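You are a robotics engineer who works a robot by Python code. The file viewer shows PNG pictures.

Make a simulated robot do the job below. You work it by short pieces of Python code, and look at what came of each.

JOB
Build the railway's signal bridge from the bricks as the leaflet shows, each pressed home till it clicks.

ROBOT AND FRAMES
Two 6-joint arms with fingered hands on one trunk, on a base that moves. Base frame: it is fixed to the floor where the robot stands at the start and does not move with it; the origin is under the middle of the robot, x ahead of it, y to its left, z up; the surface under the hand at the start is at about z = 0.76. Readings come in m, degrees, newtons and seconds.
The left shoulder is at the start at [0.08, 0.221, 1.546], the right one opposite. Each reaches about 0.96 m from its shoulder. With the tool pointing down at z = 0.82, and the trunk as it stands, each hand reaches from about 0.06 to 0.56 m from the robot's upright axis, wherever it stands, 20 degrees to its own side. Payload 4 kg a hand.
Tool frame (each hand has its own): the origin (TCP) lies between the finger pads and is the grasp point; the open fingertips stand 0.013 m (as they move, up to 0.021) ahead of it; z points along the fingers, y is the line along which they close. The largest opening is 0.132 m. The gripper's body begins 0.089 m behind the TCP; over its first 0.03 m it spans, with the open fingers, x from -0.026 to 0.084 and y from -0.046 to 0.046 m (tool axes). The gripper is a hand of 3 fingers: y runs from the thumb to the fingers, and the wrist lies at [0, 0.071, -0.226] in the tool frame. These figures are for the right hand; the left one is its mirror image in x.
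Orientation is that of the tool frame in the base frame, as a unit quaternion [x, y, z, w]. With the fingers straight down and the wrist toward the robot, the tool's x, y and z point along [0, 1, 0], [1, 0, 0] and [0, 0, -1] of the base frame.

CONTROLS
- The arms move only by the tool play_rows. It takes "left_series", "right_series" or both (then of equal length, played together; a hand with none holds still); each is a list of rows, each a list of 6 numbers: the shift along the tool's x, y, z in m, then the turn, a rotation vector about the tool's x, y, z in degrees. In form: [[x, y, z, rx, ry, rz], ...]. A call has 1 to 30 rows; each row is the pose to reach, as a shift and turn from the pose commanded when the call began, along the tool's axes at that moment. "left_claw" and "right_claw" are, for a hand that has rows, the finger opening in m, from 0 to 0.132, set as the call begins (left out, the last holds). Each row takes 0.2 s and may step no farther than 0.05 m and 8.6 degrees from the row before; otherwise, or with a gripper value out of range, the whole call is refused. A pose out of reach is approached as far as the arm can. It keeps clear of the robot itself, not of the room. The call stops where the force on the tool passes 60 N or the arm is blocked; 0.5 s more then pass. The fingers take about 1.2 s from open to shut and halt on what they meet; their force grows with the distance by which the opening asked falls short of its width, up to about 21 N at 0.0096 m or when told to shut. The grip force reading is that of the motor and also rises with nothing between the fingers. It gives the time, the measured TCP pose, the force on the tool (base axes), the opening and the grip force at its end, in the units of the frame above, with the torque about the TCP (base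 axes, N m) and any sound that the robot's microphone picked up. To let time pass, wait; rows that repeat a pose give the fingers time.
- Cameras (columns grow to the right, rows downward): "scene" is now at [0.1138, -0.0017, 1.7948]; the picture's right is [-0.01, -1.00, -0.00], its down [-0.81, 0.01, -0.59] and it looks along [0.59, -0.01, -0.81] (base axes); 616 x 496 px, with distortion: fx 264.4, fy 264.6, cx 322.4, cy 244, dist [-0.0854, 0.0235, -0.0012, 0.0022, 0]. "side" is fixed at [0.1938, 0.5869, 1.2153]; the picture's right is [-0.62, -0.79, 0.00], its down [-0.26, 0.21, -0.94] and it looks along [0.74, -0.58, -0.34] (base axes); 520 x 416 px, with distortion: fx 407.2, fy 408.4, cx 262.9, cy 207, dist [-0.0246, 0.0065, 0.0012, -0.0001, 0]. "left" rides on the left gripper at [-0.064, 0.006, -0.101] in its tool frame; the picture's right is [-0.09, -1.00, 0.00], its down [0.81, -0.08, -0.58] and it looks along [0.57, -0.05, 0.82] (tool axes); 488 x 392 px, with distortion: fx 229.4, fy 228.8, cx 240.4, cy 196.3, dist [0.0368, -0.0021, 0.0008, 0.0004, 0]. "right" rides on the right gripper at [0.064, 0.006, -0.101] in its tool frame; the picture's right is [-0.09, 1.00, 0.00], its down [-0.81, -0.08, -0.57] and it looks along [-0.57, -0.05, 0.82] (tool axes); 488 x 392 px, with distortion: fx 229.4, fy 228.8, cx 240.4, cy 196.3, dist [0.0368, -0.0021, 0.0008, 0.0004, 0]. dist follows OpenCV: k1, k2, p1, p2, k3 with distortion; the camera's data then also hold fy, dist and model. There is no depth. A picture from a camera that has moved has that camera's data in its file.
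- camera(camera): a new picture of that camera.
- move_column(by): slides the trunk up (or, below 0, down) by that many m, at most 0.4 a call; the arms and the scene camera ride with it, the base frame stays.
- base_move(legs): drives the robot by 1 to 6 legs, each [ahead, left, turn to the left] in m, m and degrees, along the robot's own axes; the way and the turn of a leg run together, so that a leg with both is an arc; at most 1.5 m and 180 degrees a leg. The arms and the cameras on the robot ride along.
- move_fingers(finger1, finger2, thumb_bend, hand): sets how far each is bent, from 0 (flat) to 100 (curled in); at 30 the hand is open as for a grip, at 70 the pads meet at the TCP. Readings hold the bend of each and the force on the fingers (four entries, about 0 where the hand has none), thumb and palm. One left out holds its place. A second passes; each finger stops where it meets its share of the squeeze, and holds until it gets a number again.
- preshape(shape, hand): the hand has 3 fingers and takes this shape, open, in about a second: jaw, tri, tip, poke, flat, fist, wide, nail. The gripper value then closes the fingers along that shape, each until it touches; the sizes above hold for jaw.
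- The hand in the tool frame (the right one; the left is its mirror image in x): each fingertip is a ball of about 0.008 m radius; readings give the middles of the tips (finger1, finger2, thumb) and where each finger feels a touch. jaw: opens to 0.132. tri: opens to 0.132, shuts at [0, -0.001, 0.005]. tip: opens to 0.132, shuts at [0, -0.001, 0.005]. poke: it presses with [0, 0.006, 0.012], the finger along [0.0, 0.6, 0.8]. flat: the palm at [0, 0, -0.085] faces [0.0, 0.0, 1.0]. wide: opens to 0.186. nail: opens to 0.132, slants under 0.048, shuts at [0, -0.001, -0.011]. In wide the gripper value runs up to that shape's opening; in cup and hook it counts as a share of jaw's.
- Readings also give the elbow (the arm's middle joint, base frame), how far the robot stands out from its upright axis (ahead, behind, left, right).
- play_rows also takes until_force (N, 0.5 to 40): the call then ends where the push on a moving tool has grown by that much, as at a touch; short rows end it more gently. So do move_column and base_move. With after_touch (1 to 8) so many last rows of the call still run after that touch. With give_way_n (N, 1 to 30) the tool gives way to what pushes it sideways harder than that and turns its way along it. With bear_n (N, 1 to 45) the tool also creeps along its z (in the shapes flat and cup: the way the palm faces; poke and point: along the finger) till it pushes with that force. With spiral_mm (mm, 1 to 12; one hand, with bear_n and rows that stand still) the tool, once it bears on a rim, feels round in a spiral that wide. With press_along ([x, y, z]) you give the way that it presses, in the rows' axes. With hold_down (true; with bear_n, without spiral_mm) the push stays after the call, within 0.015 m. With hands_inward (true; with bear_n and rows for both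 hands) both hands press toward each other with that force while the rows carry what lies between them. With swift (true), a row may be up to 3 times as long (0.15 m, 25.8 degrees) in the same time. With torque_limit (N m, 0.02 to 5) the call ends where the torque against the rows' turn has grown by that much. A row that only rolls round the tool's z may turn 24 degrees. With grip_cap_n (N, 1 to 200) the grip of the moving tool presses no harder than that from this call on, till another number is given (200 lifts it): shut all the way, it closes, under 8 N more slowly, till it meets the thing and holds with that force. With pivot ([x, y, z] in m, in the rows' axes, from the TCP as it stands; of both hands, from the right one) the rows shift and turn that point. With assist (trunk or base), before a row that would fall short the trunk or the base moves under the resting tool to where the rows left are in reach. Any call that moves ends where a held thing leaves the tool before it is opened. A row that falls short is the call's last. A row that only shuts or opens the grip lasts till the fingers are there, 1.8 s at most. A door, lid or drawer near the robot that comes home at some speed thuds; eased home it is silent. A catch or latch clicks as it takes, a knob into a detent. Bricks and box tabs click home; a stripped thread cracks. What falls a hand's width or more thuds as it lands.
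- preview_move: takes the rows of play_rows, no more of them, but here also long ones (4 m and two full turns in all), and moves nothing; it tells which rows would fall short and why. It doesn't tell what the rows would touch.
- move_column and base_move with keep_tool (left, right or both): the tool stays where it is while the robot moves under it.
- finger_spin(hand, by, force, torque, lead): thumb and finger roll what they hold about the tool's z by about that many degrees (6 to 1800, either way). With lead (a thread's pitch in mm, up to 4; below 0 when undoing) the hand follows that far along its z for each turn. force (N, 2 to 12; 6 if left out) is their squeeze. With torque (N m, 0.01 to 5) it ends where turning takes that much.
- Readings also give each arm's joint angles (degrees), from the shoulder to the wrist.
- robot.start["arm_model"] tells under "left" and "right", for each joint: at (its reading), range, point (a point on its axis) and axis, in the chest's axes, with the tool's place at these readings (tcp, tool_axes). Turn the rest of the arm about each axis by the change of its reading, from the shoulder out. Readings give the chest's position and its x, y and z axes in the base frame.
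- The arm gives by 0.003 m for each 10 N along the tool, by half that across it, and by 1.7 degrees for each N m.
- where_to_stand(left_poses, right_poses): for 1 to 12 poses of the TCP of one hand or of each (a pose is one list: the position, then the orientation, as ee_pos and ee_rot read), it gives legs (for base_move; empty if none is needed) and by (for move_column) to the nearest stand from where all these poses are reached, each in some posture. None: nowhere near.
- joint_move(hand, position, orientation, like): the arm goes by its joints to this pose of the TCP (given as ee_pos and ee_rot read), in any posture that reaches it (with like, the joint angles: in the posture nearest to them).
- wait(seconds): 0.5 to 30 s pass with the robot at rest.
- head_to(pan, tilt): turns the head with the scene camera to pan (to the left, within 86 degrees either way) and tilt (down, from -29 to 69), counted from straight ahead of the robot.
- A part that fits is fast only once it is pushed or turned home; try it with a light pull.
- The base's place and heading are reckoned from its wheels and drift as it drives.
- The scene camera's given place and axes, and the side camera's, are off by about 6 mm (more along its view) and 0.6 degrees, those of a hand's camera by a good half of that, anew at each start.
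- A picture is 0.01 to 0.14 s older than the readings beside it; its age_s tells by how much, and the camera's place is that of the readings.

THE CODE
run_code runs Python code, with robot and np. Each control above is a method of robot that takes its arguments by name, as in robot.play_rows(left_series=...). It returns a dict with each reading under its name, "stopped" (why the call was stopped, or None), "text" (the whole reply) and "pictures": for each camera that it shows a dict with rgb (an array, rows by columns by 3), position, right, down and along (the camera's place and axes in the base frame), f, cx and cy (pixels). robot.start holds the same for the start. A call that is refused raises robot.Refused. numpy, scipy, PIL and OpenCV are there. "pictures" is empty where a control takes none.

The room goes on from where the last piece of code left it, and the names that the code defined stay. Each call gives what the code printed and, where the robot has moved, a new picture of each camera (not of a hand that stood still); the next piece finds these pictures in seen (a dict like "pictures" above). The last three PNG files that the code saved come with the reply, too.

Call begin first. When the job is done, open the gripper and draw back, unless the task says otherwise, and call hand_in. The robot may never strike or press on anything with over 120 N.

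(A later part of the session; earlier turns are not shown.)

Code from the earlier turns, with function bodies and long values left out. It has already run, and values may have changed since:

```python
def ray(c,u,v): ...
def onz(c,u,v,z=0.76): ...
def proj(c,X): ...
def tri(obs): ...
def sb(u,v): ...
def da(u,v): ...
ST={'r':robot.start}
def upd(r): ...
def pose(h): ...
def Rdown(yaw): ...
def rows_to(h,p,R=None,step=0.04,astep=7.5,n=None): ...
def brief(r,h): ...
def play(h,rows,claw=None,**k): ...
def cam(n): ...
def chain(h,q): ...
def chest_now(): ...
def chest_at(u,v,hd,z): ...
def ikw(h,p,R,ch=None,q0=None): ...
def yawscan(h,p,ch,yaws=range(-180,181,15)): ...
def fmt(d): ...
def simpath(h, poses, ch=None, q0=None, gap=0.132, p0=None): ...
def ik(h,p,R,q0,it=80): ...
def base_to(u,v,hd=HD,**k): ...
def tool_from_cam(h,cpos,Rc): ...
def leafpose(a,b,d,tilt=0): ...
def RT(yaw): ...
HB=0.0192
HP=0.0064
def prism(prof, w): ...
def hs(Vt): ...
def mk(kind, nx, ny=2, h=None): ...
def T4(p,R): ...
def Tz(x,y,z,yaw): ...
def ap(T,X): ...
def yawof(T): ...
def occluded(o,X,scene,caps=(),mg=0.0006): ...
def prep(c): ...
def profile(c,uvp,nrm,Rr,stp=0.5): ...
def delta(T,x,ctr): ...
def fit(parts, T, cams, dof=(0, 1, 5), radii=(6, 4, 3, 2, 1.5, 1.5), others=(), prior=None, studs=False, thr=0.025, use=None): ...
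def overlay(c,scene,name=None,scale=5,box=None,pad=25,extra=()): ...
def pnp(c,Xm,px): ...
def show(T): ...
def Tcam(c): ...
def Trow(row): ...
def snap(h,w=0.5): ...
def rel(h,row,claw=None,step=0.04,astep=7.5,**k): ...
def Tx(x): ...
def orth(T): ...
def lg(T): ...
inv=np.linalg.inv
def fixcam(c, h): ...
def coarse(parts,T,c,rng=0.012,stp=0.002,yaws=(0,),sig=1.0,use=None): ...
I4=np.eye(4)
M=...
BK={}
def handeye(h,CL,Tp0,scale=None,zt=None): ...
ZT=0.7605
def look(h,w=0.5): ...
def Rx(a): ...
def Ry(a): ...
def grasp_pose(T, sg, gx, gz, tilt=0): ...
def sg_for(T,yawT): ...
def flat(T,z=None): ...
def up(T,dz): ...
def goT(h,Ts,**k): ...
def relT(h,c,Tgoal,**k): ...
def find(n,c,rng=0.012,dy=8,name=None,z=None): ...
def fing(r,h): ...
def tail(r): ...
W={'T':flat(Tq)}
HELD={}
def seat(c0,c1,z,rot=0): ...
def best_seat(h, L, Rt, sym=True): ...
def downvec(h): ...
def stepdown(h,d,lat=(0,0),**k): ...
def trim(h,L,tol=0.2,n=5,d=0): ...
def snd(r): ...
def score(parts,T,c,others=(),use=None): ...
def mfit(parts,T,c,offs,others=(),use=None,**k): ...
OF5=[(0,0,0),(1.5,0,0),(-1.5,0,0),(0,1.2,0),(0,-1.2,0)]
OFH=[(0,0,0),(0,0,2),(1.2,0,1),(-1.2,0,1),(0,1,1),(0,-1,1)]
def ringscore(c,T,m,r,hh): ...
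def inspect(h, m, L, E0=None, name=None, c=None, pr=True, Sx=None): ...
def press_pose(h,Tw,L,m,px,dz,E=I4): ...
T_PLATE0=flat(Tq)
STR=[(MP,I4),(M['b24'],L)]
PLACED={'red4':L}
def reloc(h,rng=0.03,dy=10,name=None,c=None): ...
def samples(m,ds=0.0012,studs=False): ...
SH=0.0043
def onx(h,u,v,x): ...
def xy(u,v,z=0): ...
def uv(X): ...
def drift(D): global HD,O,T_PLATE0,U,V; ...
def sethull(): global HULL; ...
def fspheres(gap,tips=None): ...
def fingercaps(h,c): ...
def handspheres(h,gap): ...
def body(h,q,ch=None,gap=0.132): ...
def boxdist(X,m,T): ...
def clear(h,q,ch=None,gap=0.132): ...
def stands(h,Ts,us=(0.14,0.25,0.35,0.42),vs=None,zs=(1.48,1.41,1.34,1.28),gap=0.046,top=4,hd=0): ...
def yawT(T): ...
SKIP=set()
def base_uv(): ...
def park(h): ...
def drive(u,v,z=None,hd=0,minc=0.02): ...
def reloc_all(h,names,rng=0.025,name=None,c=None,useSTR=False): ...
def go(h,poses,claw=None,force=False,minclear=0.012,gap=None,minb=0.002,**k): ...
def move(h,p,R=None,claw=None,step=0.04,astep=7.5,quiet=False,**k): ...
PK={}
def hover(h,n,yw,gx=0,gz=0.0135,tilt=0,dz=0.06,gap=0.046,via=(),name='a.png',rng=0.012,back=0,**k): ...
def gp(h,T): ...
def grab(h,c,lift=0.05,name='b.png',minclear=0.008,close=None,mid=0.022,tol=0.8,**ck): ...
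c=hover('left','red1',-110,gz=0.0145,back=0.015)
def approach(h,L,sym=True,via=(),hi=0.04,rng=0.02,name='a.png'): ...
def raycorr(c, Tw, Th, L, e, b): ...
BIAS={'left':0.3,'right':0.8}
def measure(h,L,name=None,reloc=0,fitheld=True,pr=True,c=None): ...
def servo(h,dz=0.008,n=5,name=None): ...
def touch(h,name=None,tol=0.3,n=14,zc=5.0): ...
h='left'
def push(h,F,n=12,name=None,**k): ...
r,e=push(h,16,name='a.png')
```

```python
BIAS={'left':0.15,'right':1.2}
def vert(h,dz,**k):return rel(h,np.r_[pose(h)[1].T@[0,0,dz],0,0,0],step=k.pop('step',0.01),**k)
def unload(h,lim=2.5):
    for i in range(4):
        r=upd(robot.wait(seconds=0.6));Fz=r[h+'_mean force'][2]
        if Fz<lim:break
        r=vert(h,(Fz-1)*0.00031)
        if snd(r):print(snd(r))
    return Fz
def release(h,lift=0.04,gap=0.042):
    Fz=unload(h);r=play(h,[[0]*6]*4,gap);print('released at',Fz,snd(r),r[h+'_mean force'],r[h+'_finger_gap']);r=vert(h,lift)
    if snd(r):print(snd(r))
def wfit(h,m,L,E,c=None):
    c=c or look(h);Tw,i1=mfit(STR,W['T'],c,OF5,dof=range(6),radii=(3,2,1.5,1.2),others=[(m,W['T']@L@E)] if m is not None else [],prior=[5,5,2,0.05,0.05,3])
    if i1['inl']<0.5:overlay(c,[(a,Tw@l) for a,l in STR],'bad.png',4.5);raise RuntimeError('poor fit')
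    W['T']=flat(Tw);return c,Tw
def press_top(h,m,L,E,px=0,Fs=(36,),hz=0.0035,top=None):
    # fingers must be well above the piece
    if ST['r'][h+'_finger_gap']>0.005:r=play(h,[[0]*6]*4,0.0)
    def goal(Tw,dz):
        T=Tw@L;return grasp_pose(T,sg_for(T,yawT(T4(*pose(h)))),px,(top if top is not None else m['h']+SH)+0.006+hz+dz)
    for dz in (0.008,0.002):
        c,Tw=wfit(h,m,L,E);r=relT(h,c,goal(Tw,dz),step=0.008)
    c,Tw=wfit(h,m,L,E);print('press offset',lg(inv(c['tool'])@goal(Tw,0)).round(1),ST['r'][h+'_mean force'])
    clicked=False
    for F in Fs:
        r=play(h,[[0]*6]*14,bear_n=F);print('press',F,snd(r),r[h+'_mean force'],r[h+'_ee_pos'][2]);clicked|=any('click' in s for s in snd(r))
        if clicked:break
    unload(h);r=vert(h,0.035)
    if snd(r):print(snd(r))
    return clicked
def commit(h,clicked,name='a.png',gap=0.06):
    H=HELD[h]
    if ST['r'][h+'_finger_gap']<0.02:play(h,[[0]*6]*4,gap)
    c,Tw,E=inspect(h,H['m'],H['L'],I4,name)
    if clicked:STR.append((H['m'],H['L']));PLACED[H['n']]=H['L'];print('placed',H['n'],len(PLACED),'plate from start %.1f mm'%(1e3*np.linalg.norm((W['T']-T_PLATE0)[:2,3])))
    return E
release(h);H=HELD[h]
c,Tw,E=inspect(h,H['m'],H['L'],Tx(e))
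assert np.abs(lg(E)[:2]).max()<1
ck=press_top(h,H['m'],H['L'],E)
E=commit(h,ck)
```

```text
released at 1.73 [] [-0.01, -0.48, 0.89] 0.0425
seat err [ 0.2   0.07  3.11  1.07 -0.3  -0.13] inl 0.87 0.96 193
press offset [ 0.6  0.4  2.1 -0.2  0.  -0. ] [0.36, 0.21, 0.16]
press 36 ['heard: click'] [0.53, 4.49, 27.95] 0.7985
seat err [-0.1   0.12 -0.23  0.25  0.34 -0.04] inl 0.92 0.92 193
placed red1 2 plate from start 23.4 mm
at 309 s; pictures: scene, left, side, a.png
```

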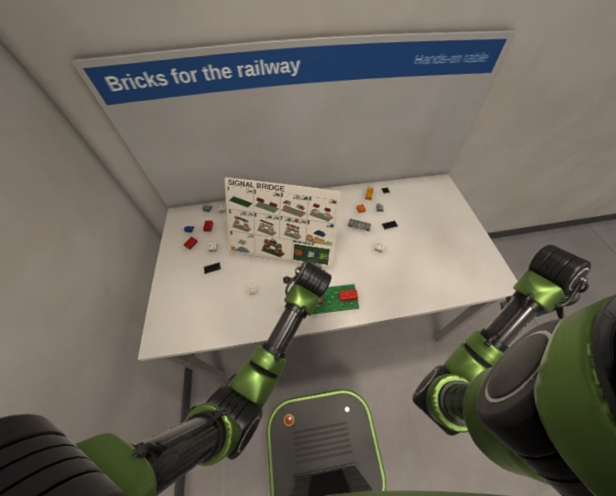

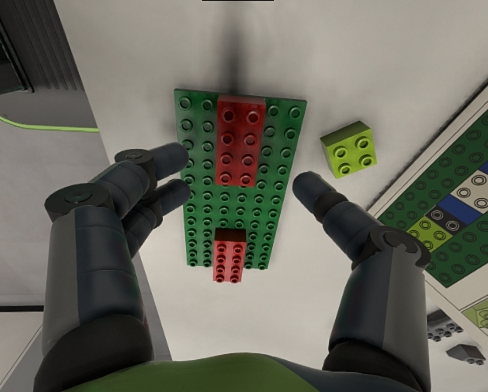

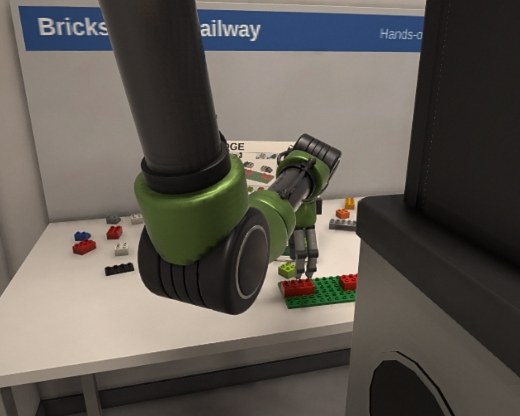

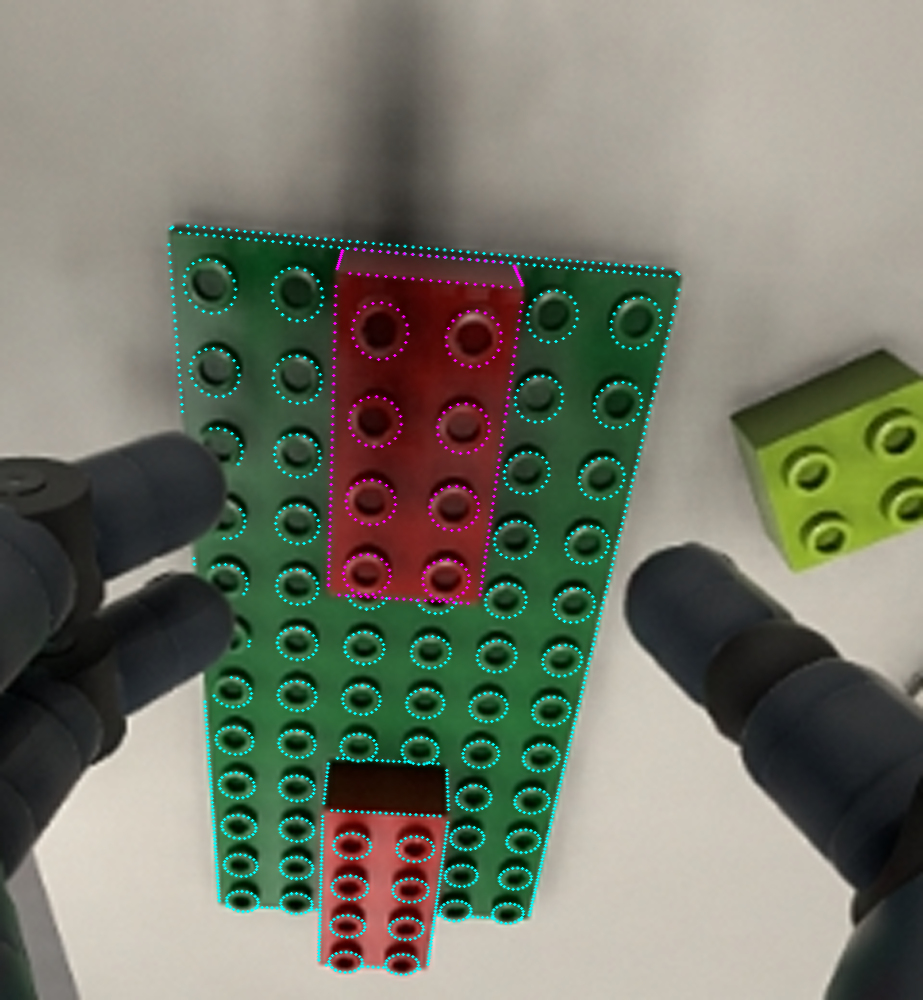

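```python
def plan(h,n_,yw,gx=0,gz=0.0135,tilt=0,top=2,**k):
    T=flat(BK[n_]['T'])
    if BK[n_]['k'] in('b22','p22'):T=max([T,T@Tz(0,0,0,90)],key=lambda t:abs(t[:3,1]@RT(yw)[:,1]))
    Tg=grasp_pose(T,sg_for(T,yw),gx,gz,tilt);SKIP.add(n_);print(h,n_,round(yawT(Tg)),'tilt',tilt);r=stands(h,[Tg,up(Tg,0.07)],top=top,**k);SKIP.discard(n_);return r
for n_,yw in (('greyR',167),('w3',-127),('arch',152),('blackR',-174),('black22',180),('black22',-90),('orange',-171),('orange',-81),('yellow',-114)):
    plan('left',n_,yw,us=(0.14,0.25,0.35,0.43),vs=np.arange(-0.05,0.46,0.1),zs=(1.41,1.34,1.28))
```

```text
left greyR 167 tilt 0
  u=0.43 v=0.15 z=1.41 margin=25 leaf=0.051 back=0.126 wall=0.649 table=0.006 bricks=0.029 [ -40.   31.    0.   59.  -20.  -55. -147.]
  u=0.43 v=0.15 z=1.34 margin=21 leaf=0.043 back=0.126 wall=0.649 table=0.006 bricks=0.029 [ -40.   31.    0.   71.  -18.  -66. -151.]
left w3 -127 tilt 0
  u=0.14 v=-0.05 z=1.34 margin=28 leaf=0.115 back=0.353 wall=0.849 table=0.006 bricks=0.062 [ -17.   32.    0.   70.  -37.  -87. -113.]
  u=0.14 v=0.05 z=1.34 margin=27 leaf=0.115 back=0.353 wall=0.749 table=0.006 bricks=0.062 [ -26.   39.    0.   58.  -39.  -88. -103.]
left arch 152 tilt 0
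  u=0.43 v=0.45 z=1.28 margin=22 leaf=0.006 back=0.212 wall=0.349 table=0.006 bricks=0.032 [ -55.   46.    0.   54.  -19.  -65. -150.]
  u=0.43 v=0.35 z=1.41 margin=18 leaf=0.012 back=0.212 wall=0.449 table=0.006 bricks=0.032 [ -50.   29.    0.   62.  -16.  -55. -154.]
left blackR -174 tilt 0
  u=0.25 v=0.05 z=1.34 margin=31 leaf=0.133 back=0.225 wall=0.749 table=0.006 bricks=0.035 [ -30.   36.    0.   62.  -24.  -66. -141.]
  u=0.25 v=0.05 z=1.28 margin=27 leaf=0.133 back=0.225 wall=0.749 table=0.006 bricks=0.036 [ -30.   38.    0.   70.  -23.  -75. -145.]
left black22 -180 tilt 0
  u=0.43 v=0.05 z=1.28 margin=25 leaf=0.079 back=0.016 wall=0.749 table=0.006 bricks=0.051 [ -32.   47.    0.   52.  -22.  -66. -145.]
  u=0.43 v=-0.05 z=1.34 margin=19 leaf=0.124 back=0.016 wall=0.849 table=0.006 bricks=0.051 [ -24.   36.    0.   62.  -17.  -62. -153.]
left black22 -90 tilt 0
left orange -171 tilt 0
  u=0.35 v=0.05 z=1.41 margin=28 leaf=0.062 back=0.116 wall=0.749 table=0.006 bricks=0.028 [ -21.   30.    0.   61.  -22.  -57. -144.]
  u=0.35 v=0.15 z=1.34 margin=29 leaf=0.049 back=0.116 wall=0.649 table=0.006 bricks=0.028 [ -30.   38.    0.   58.  -26.  -66. -137.]
left orange -81 tilt 0
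  u=0.35 v=-0.05 z=1.34 margin=8 leaf=0.094 back=0.112 wall=0.849 table=0.006 bricks=0.019 [ -15.   43.    0.   49.  -38. -107.  -73.]
  u=0.43 v=-0.05 z=1.41 margin=7 leaf=0.094 back=0.112 wall=0.849 table=0.006 bricks=0.019 [ -17.   28.    0.   65.  -38. -108.  -71.]
left yellow -114 tilt 0
  u=0.43 v=-0.05 z=1.34 margin=22 leaf=0.114 back=0.051 wall=0.849 table=0.006 bricks=0.025 [-21.  40.   0.  55. -40. -93. -96.]
  u=0.43 v=-0.05 z=1.28 margin=15 leaf=0.114 back=0.051 wall=0.849 table=0.006 bricks=0.025 [ -21.   41.    0.   64.  -41. -100. -102.]
at 309 s; pictures: none, as the robot has not moved
```

```python
go(h,[(xy(0.63,0.33,0.93),RT(-180)),(xy(0.60,0.24,0.94),RT(-190))])
drive(0.14,0.15);drive(0.43,0.15)
c=reloc_all(h,['greyR','orange','yellow','arch','blackR'],name='b.png')
c=hover(h,'greyR',167,gx=-0.002,gz=0.009)
```

```text
stand (array([0.1421, 0.1481]), -25.5) 1.4101
stand (array([0.4271, 0.1527]), -24.9) 1.4107
map shift [ 1.3 -2.   0.   0.   0.  -0.1] 0.64 571
greyR uvz=[ 1.0178 -0.0076  0.7605] tilt=[0. 0.] yawT=-103.73 0.73 160 moved 0.3 mm
at 320 s; pictures: scene, right, left, side, b.png, a.png
```

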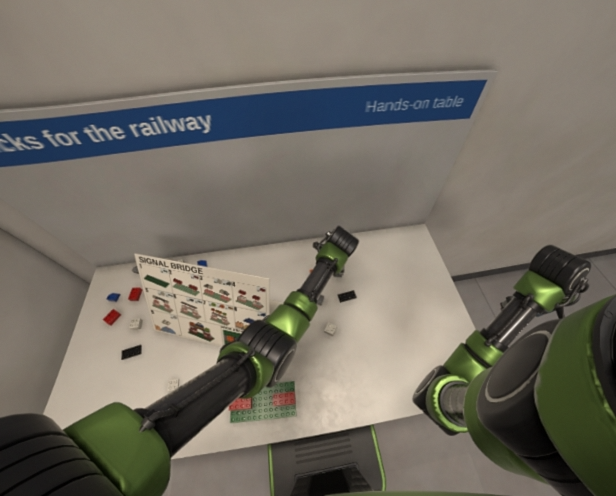

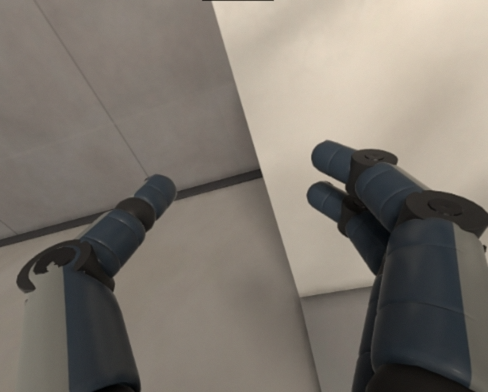

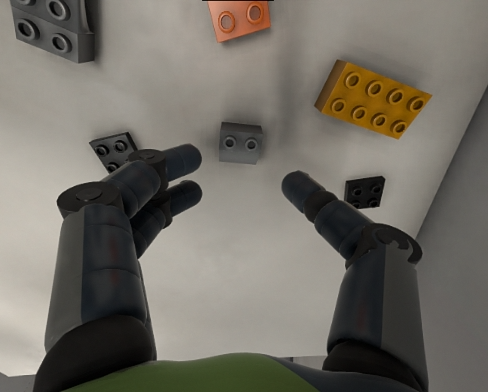

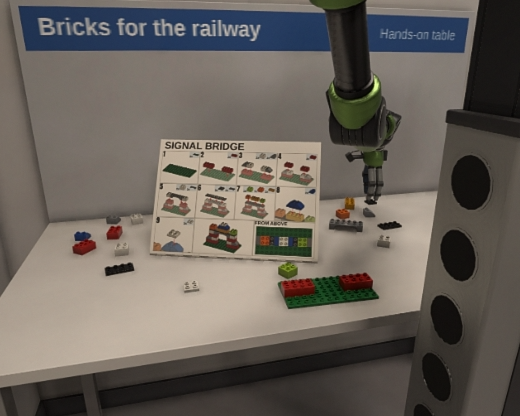

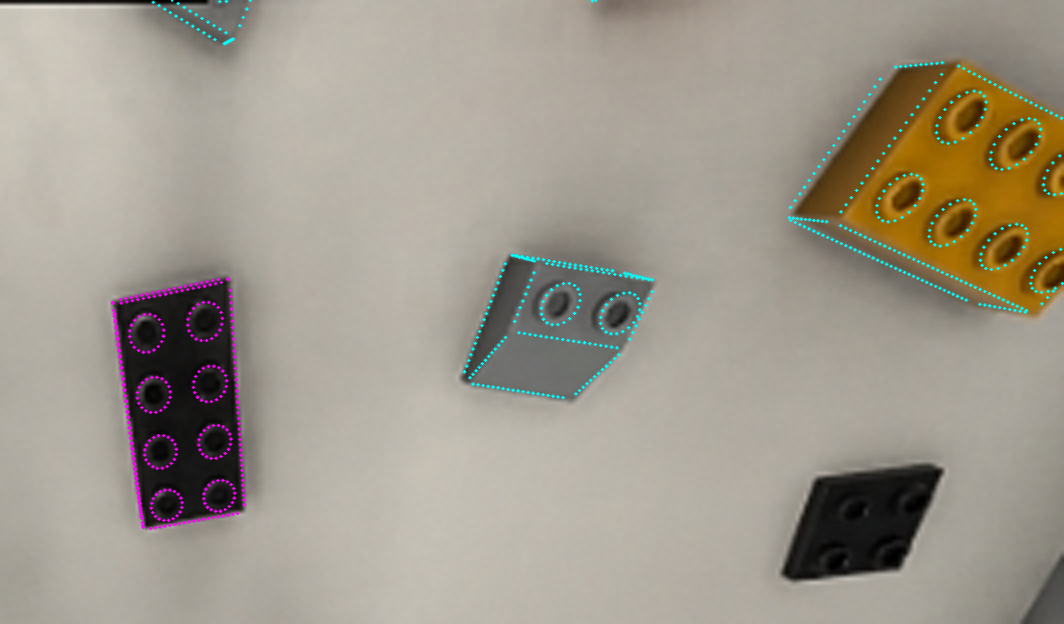

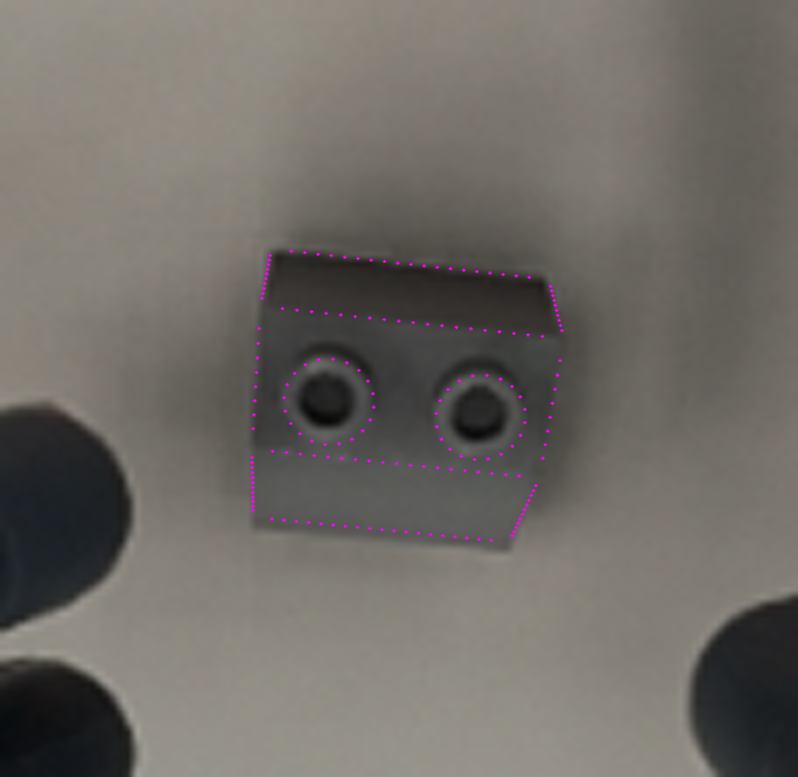

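```python
for lip in (0.0035,0.0045,0.0055,0.0064,0.0075):
    LIP=lip;mm_=mk('slope',2);T_,i_=fit([(mm_,I4)],BK['greyR']['T'],[c],radii=(2,1.5,1.2));print(lip,i_['inl'],i_['med'],round(score([(mm_,I4)],T_,c),4))
for n_,rg in(('black22',0.015),('yellow',0.008)):
    T_,i_=find(n_,c,rg,30 if n_=='black22' else 4)
    if i_['inl']>0.6:BK[n_]['T']=T_
```

```text
0.0035 0.7 0.18 0.2667
0.0045 0.72 0.2 0.2835
0.0055 0.82 0.19 0.3028
0.0064 0.86 0.16 0.309
0.0075 0.84 0.21 0.3018
black22 uvz=[ 1.1273 -0.0731  0.7605] tilt=[0. 0.] yawT=92.18 0.89 103 moved 1.7 mm
yellow uvz=[1.1131 0.0144 0.7605] tilt=[0. 0.] yawT=154.57 0.86 194 moved 1.8 mm
at 320 s; pictures: none, as the robot has not moved
```

```python
LIP=0.0064;M['sl']=mk('slope',2)
T_,i_=find('greyR',c,0.003,2);BK['greyR']['T']=T_
PK[h]['gz']=0.0095;PK[h]['gx']=-0.0015
grab(h,c,tol=0.7)
```

```text
greyR uvz=[ 1.0178 -0.0076  0.7605] tilt=[0. 0.] yawT=-103.69 0.86 165 moved 0.0 mm
greyR uvz=[ 1.0167 -0.0061  0.7605] tilt=[0. 0.] yawT=-103.50 0.73 157 moved 1.8 mm
at grasp [-0.4 -0.2 -0.4 -0.1 -0.   0.5] [-0.5, 0.2, 0.7]
gap=0.0305 gf=21.2 ff=[9.0, 9.2, 0.0, 0.0, 18.2, 0.0] tips=[[-0.0122, 0.0225, 0.0053], [0.0118, 0.0219, 0.005], [0.0003, -0.0216, 0.0021]] F=[-0.8, 0.2, 0.0] []
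held [ 0.09  1.03 -0.67  1.93  0.36 -0.  ] 0.84 122 0.0305 []
at 329 s; pictures: scene, left, side, b.png
```

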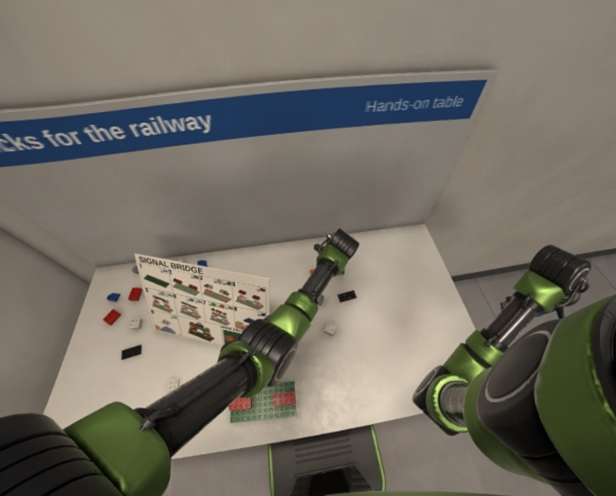

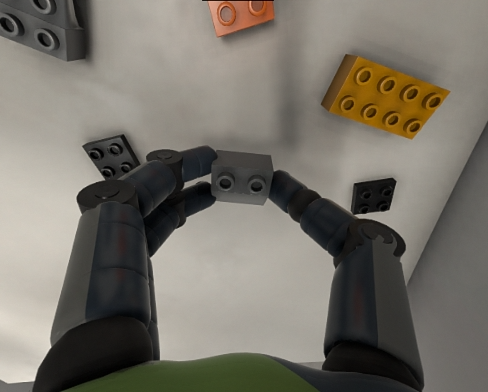

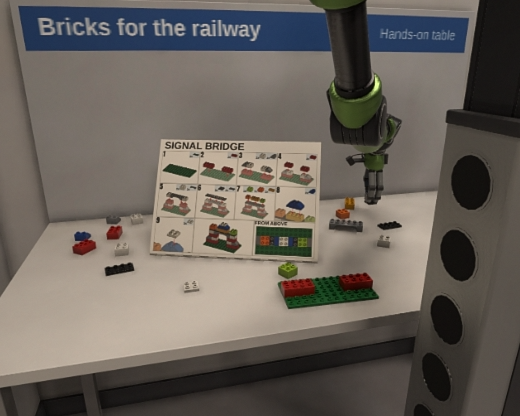

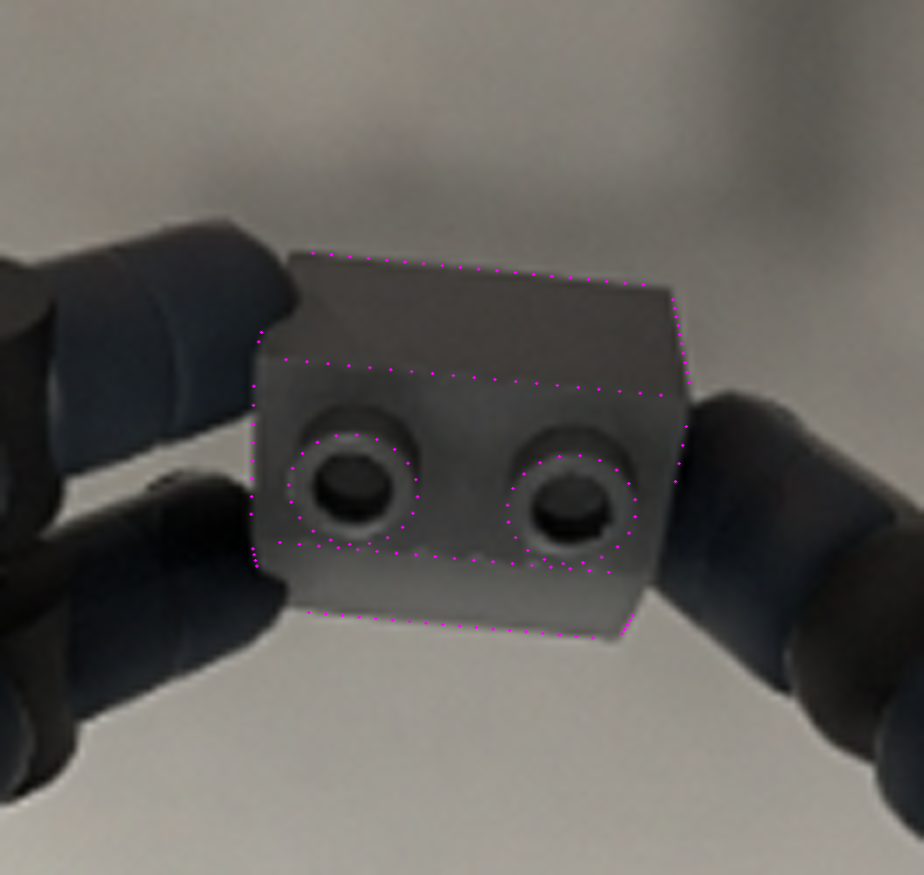

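```python
SH=0.0038
go(h,[(xy(0.90,0.0,0.93),RT(-190))])
drive(0.14,0.15);drive(0.14,0.36)
Z1=HP+HB;Z2=Z1+HB;Z3=Z2+HB;Z4=Z3+HB;Z5=Z4+HP;Z6=Z5+HB;Z7=Z6+HB
L=approach(h,seat(10,11,Z1,0),sym=False)
e=servo(h,name='b.png')
e=touch(h,zc=3.8)
```

```text
stand (array([0.1398, 0.1492]), -24.8) 1.4104
stand (array([0.1444, 0.3595]), -24.9) 1.4101
err [-1.84  4.21 39.45 -0.14  0.16  0.35] inl 0.98 326 0.88 zpl 0.7590 F [0.19, 0.18, 0.03]
map shift [ 3.5 -4.   0.   0.   0.  -0.4]
err [-1.88  4.18 39.49 -0.17  0.24  0.36] inl 0.98 324 0.9 zpl 0.7591 F [0.18, 0.24, -0.18]
err [ 0.93  1.35 14.5   0.02 -0.08 -0.17] inl 0.97 288 0.93 zpl 0.7604 F [-0.12, -0.16, -0.06]
err [-0.71 -0.26  7.86 -0.16 -0.08 -0.08] inl 0.97 278 0.89 zpl 0.7601 F [0.0, -0.43, 0.33]
err [-1.13  0.9   8.15 -0.2   0.4   0.51] inl 0.97 279 0.92 zpl 0.7590 F [0.07, 0.03, 0.01]
err [-0.02 -0.17  7.08  0.14 -0.15  0.07] inl 0.97 278 0.92 zpl 0.7602 F [-0.1, -0.1, -0.07]
err [ 0.71 -0.16  6.34 -0.01 -0.25  0.21] inl 0.96 278 0.92 zpl 0.7596 F [0.21, 0.25, -0.22]
err [ 0.01 -0.13  5.62 -0.07 -0.27  0.27] inl 0.97 276 0.93 zpl 0.7596 F [0.2, -0.24, 0.01]
err [-0.29 -0.17  4.76 -0.1  -0.3   0.29] inl 0.96 274 0.94 zpl 0.7606 F [0.06, 0.01, 0.26]
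err [ 0.01  0.06  4.06 -0.16 -0.33  0.37] inl 0.97 273 0.93 zpl 0.7608 F [-0.04, 0.44, 0.09]
err [ 0.06  0.05  3.73 -0.19 -0.39  0.34] inl 0.97 271 0.93 zpl 0.7607 F [-0.21, -0.28, 0.89]
err [ 0.16  0.07  3.29 -0.13 -0.41  0.32] inl 0.97 274 0.96 zpl 0.7600 F [-0.66, -0.04, 3.4]
touch at 3.29 lat [0.25 0.08] lat if on stud tops [-0.24  0.04]
at 352 s; pictures: scene, right, left, side, a.png, b.png
```

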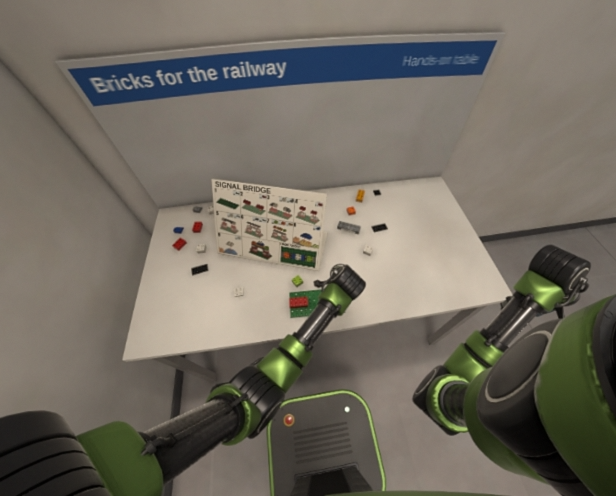

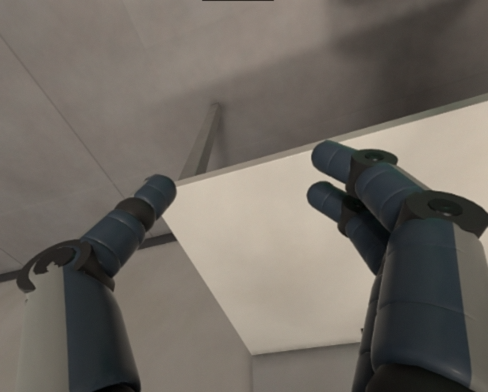

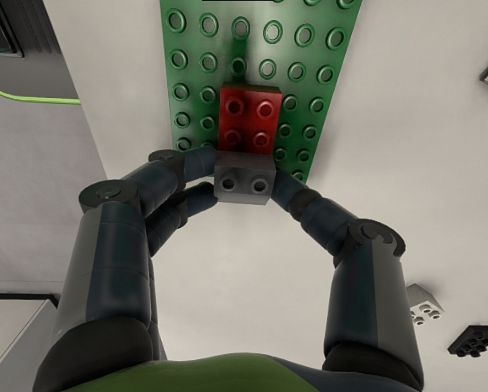

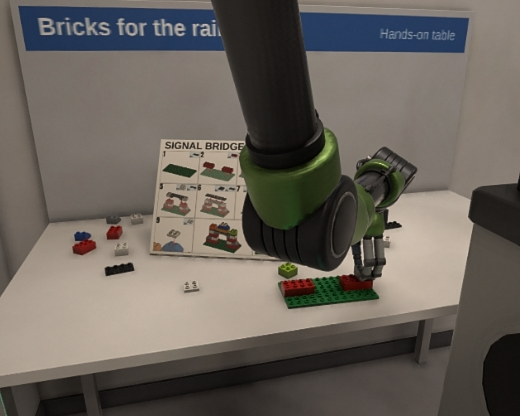

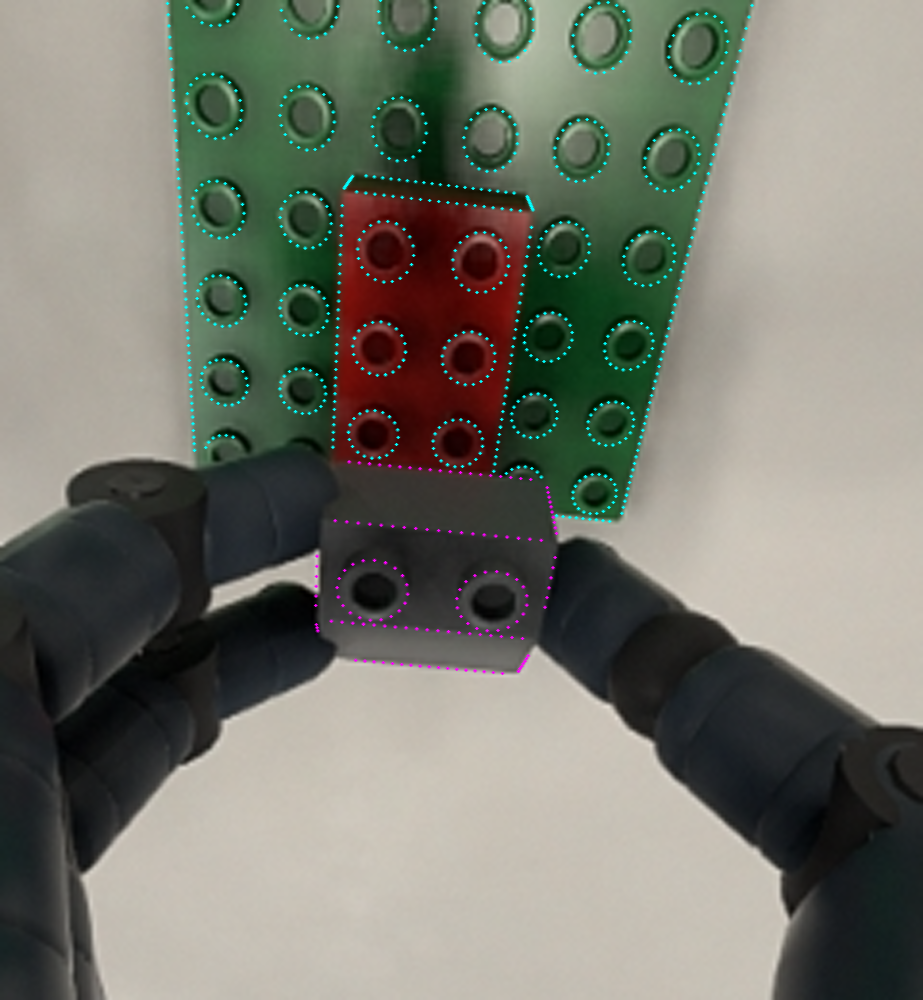

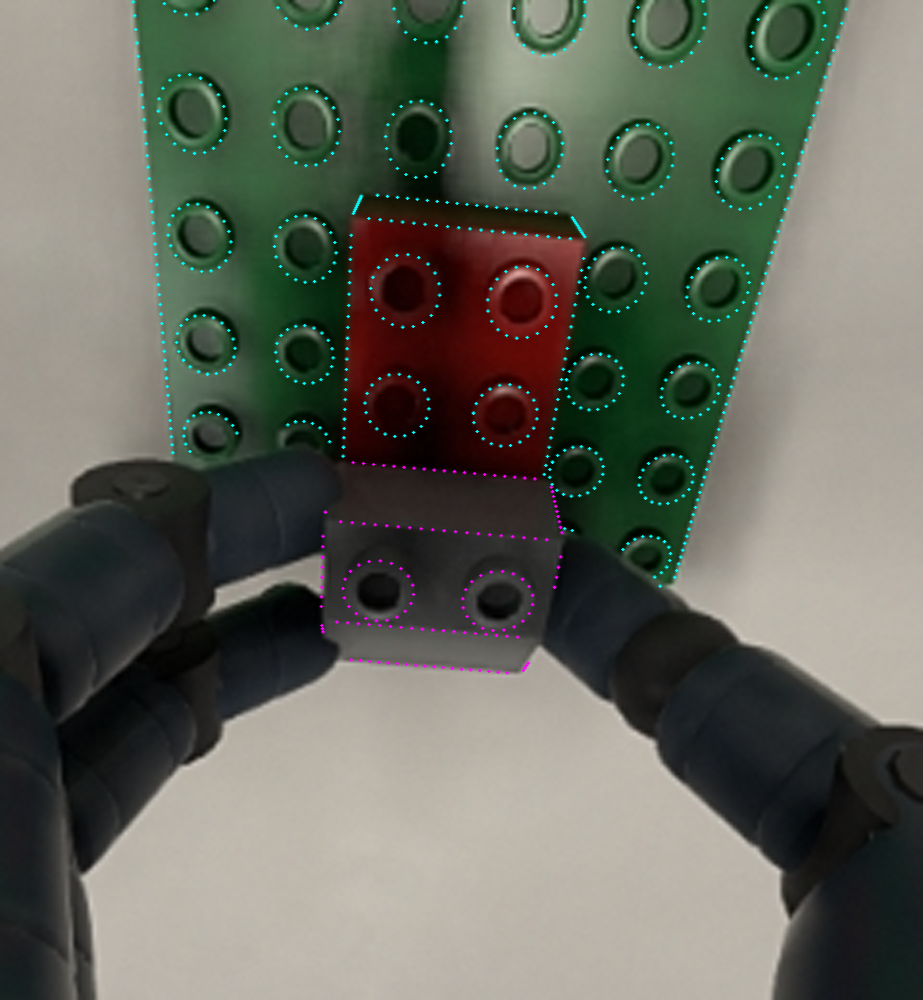

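```python
r,e=push(h,18,name='a.png');print(fing(r,h))
```

```text
push 18 ['heard: click'] [-1.69, 2.33, 14.68] 0.0313
err [ 0.17 -0.11  0.16 -0.07 -0.59 -0.06] inl 0.99 265 0.9 zpl 0.7603 F [-0.02, 0.63, 16.05]
gap=0.0313 gf=20.7 ff=[11.3, 11.2, 0.0, 0.0, 21.5, 0.0] tips=[[-0.0123, 0.0212, 0.0042], [0.0124, 0.0208, 0.0037], [0.0003, -0.0209, 0.0021]] F=[-1.5, 0.6, 16.1]
at 355 s; pictures: scene, left, side, a.png
```

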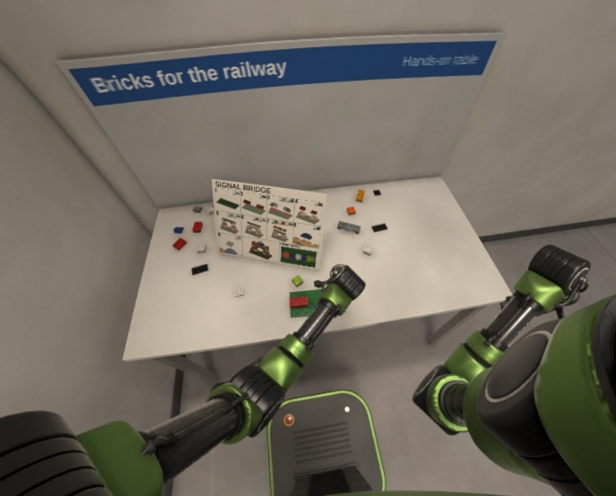

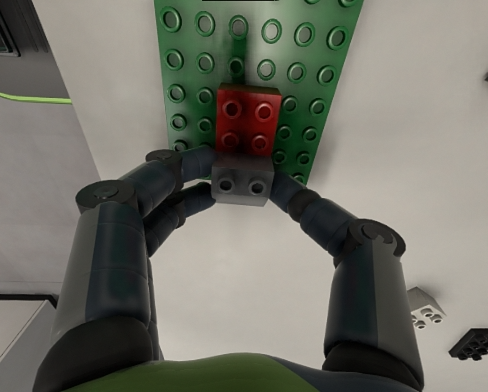

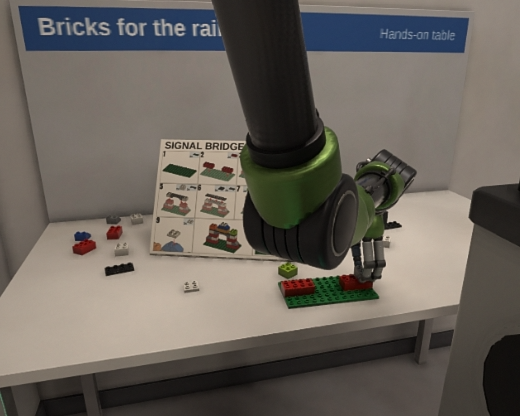

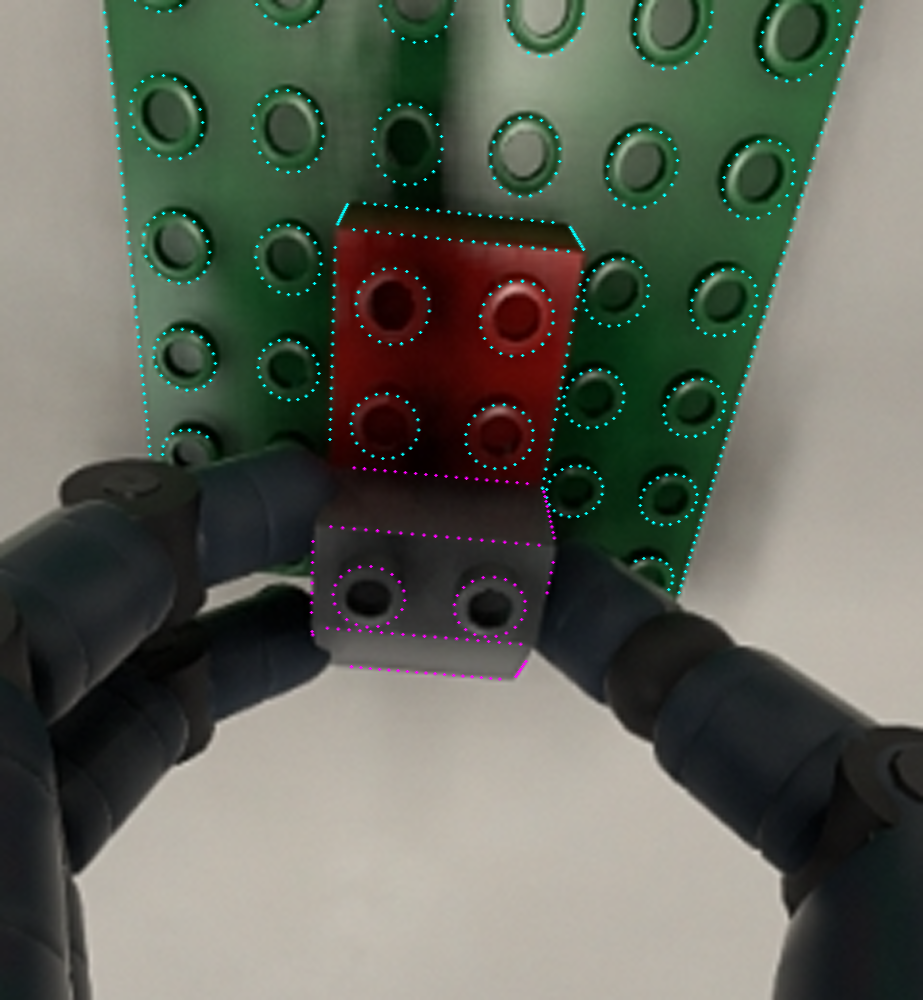

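```python
release(h);E=commit(h,True,name=None)
def servo(h,dz=0.008,n=5,name=None,off=0,tol=0.5):
    L=HELD[h]['L'];ox=np.array([off*np.sign(L[0,0]),0])
    for i in range(n+1):
        c,Tw,Th,e=measure(h,L,name);lat=raycorr(c,Tw,Th,L,e,BIAS[h])
        if (np.abs(lat-ox).max()<tol and abs(e[2]-dz*1e3)<1.2 and abs(e[5])<0.4 and np.abs(e[3:5]).max()<0.7) or i==n:break
        o=(e[:2]-lat+ox)*1e-3;d=dz if e[2]<dz*1e3+15 or np.abs(lat).max()<2.5 else dz+0.006
        r=relT(h,c,Tw@L@Tz(o[0],o[1],d,0)@inv(HELD[h]['TH']),step=0.006)
        if snd(r) or abs(r[h+'_ft_force'][2])>4:print(snd(r),r[h+'_ft_force']);raise RuntimeError('contact')
    return e
def hover2(h,n,yw,tx=0,**k):
    T=flat(BK[n]['T'])
    if BK[n]['k'] in('b22','p22'):T=max([T,T@Tz(0,0,0,90)],key=lambda t:abs(t[:3,1]@RT(yw)[:,1]))
    return hover(h,n,yw,gx=-sg_for(T,yw)*tx,**k)
plan(h,'w3',-127,us=(0.14,0.22),vs=(0.05,0.1,0.15),zs=(1.41,),top=3)
go(h,[(xy(0.62,0.24,0.93),RT(-175))])
drive(0.22,0.10)
c=hover2(h,'w3',-127,tx=-0.002,gz=0.012,rng=0.015)
```

```text
released at 2.39 [] [-0.22, -0.14, 0.81] 0.0412
seat err [ 0.41  0.25 -0.55  0.48 -0.47 -0.12] inl 0.92 0.93 149
placed greyR 3 plate from start 24.4 mm
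left w3 -127 tilt 0
  u=0.22 v=0.05 z=1.41 margin=26 leaf=0.115 back=0.353 wall=0.749 table=0.006 bricks=0.062 [-30.  25.   0.  69. -40. -89. -98.]
  u=0.22 v=0.10 z=1.41 margin=26 leaf=0.115 back=0.353 wall=0.699 table=0.006 bricks=0.062 [-34.  30.   0.  61. -40. -89. -93.]
  u=0.22 v=0.15 z=1.41 margin=6 leaf=0.115 back=0.353 wall=0.649 table=0.006 bricks=0.062 [-38.  37.   0.  50. -40. -88. -87.]
stand (array([0.2197, 0.1026]), -24.9) 1.4096
w3 uvz=[0.8119 0.0657 0.7605] tilt=[0. 0.] yawT=143.65 0.93 148 moved 4.8 mm
at 369 s; pictures: scene, right, left, side, a.png
```

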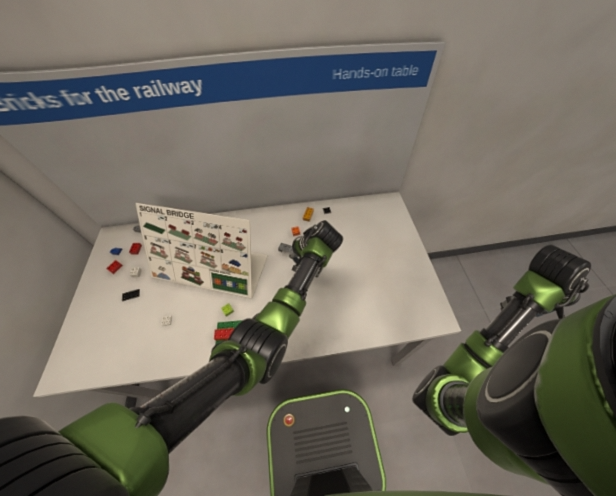

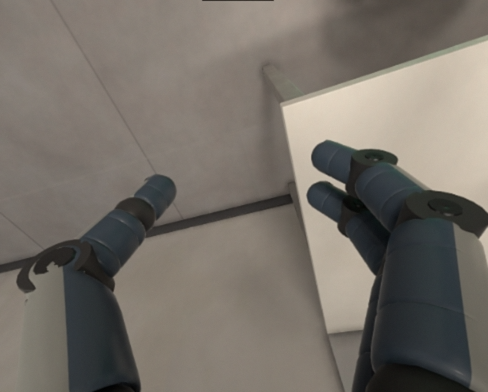

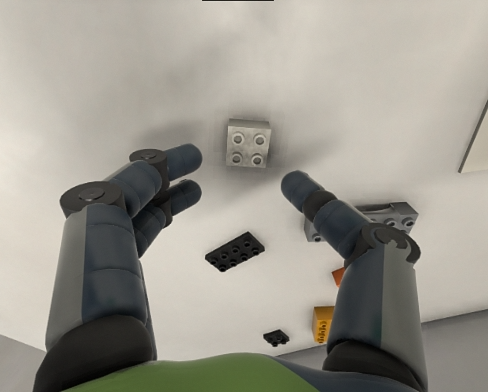

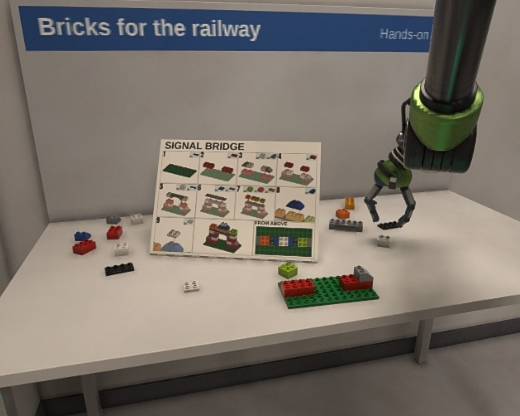

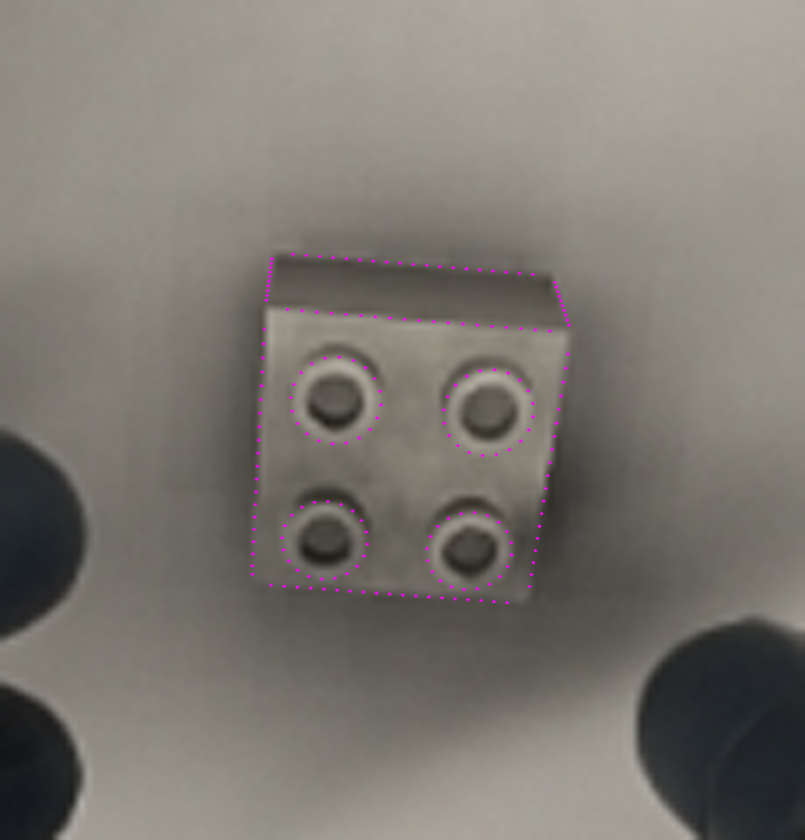

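```python
grab(h,c,tol=0.7)
go(h,[(xy(0.68,0.03,0.93),RT(-165))])
drive(0.14,0.36)
L=approach(h,seat(8,9,Z1,0),name=None)
e=servo(h,0.029,off=-1.3)
e=servo(h,0.007,off=-1.0,name='a.png',tol=0.7)
```

```text
w3 uvz=[0.8117 0.0653 0.7605] tilt=[0. 0.] yawT=143.73 0.82 135 moved 0.5 mm
at grasp [ 0.2 -0.1 -0.2  0.1  0.4  0.4] [0.0, -0.7, 0.0]
gap=0.028 gf=21.1 ff=[9.3, 10.5, 0.1, 0.0, 19.8, 0.0] tips=[[-0.0116, 0.0204, 0.0055], [0.0114, 0.021, 0.0051], [0.0002, -0.0218, 0.0036]] F=[0.9, -0.4, -0.2] []
held [ 0.59  0.24 -0.35  1.02  0.18 -0.47] 1.0 103 0.028 []
stand (array([0.1369, 0.3557]), -25.2) 1.4093
err [-4.1  -0.37 39.47  0.13 -0.04  0.02] inl 0.89 327 0.95 zpl 0.7604 F [-0.28, -0.6, 0.12]
map shift [-4.4 -0.7  0.   0.   0.  -0.1]
err [-4.12 -0.3  39.49  0.11 -0.1   0.03] inl 0.89 328 0.96 zpl 0.7605 F [0.04, 0.0, 0.22]
err [ 0.52  0.03 29.09  0.12 -0.18  0.1 ] inl 0.86 330 0.97 zpl 0.7599 F [-0.24, 0.0, -0.3]
err [ 1.82 -0.08 28.75 -0.35  0.28  0.1 ] inl 0.85 316 0.98 zpl 0.7595 F [0.04, 0.41, -0.25]
err [ 2.13 -0.01 28.47 -0.36  0.27  0.11] inl 0.82 310 0.9 zpl 0.7600 F [0.08, 0.19, 0.17]
err [ 1.24 -0.07  6.78  0.24  0.15 -0.01] inl 0.81 391 0.98 zpl 0.7599 F [-0.26, 0.18, 0.21]
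at 389 s; pictures: scene, right, left, side, b.png, a.png
```

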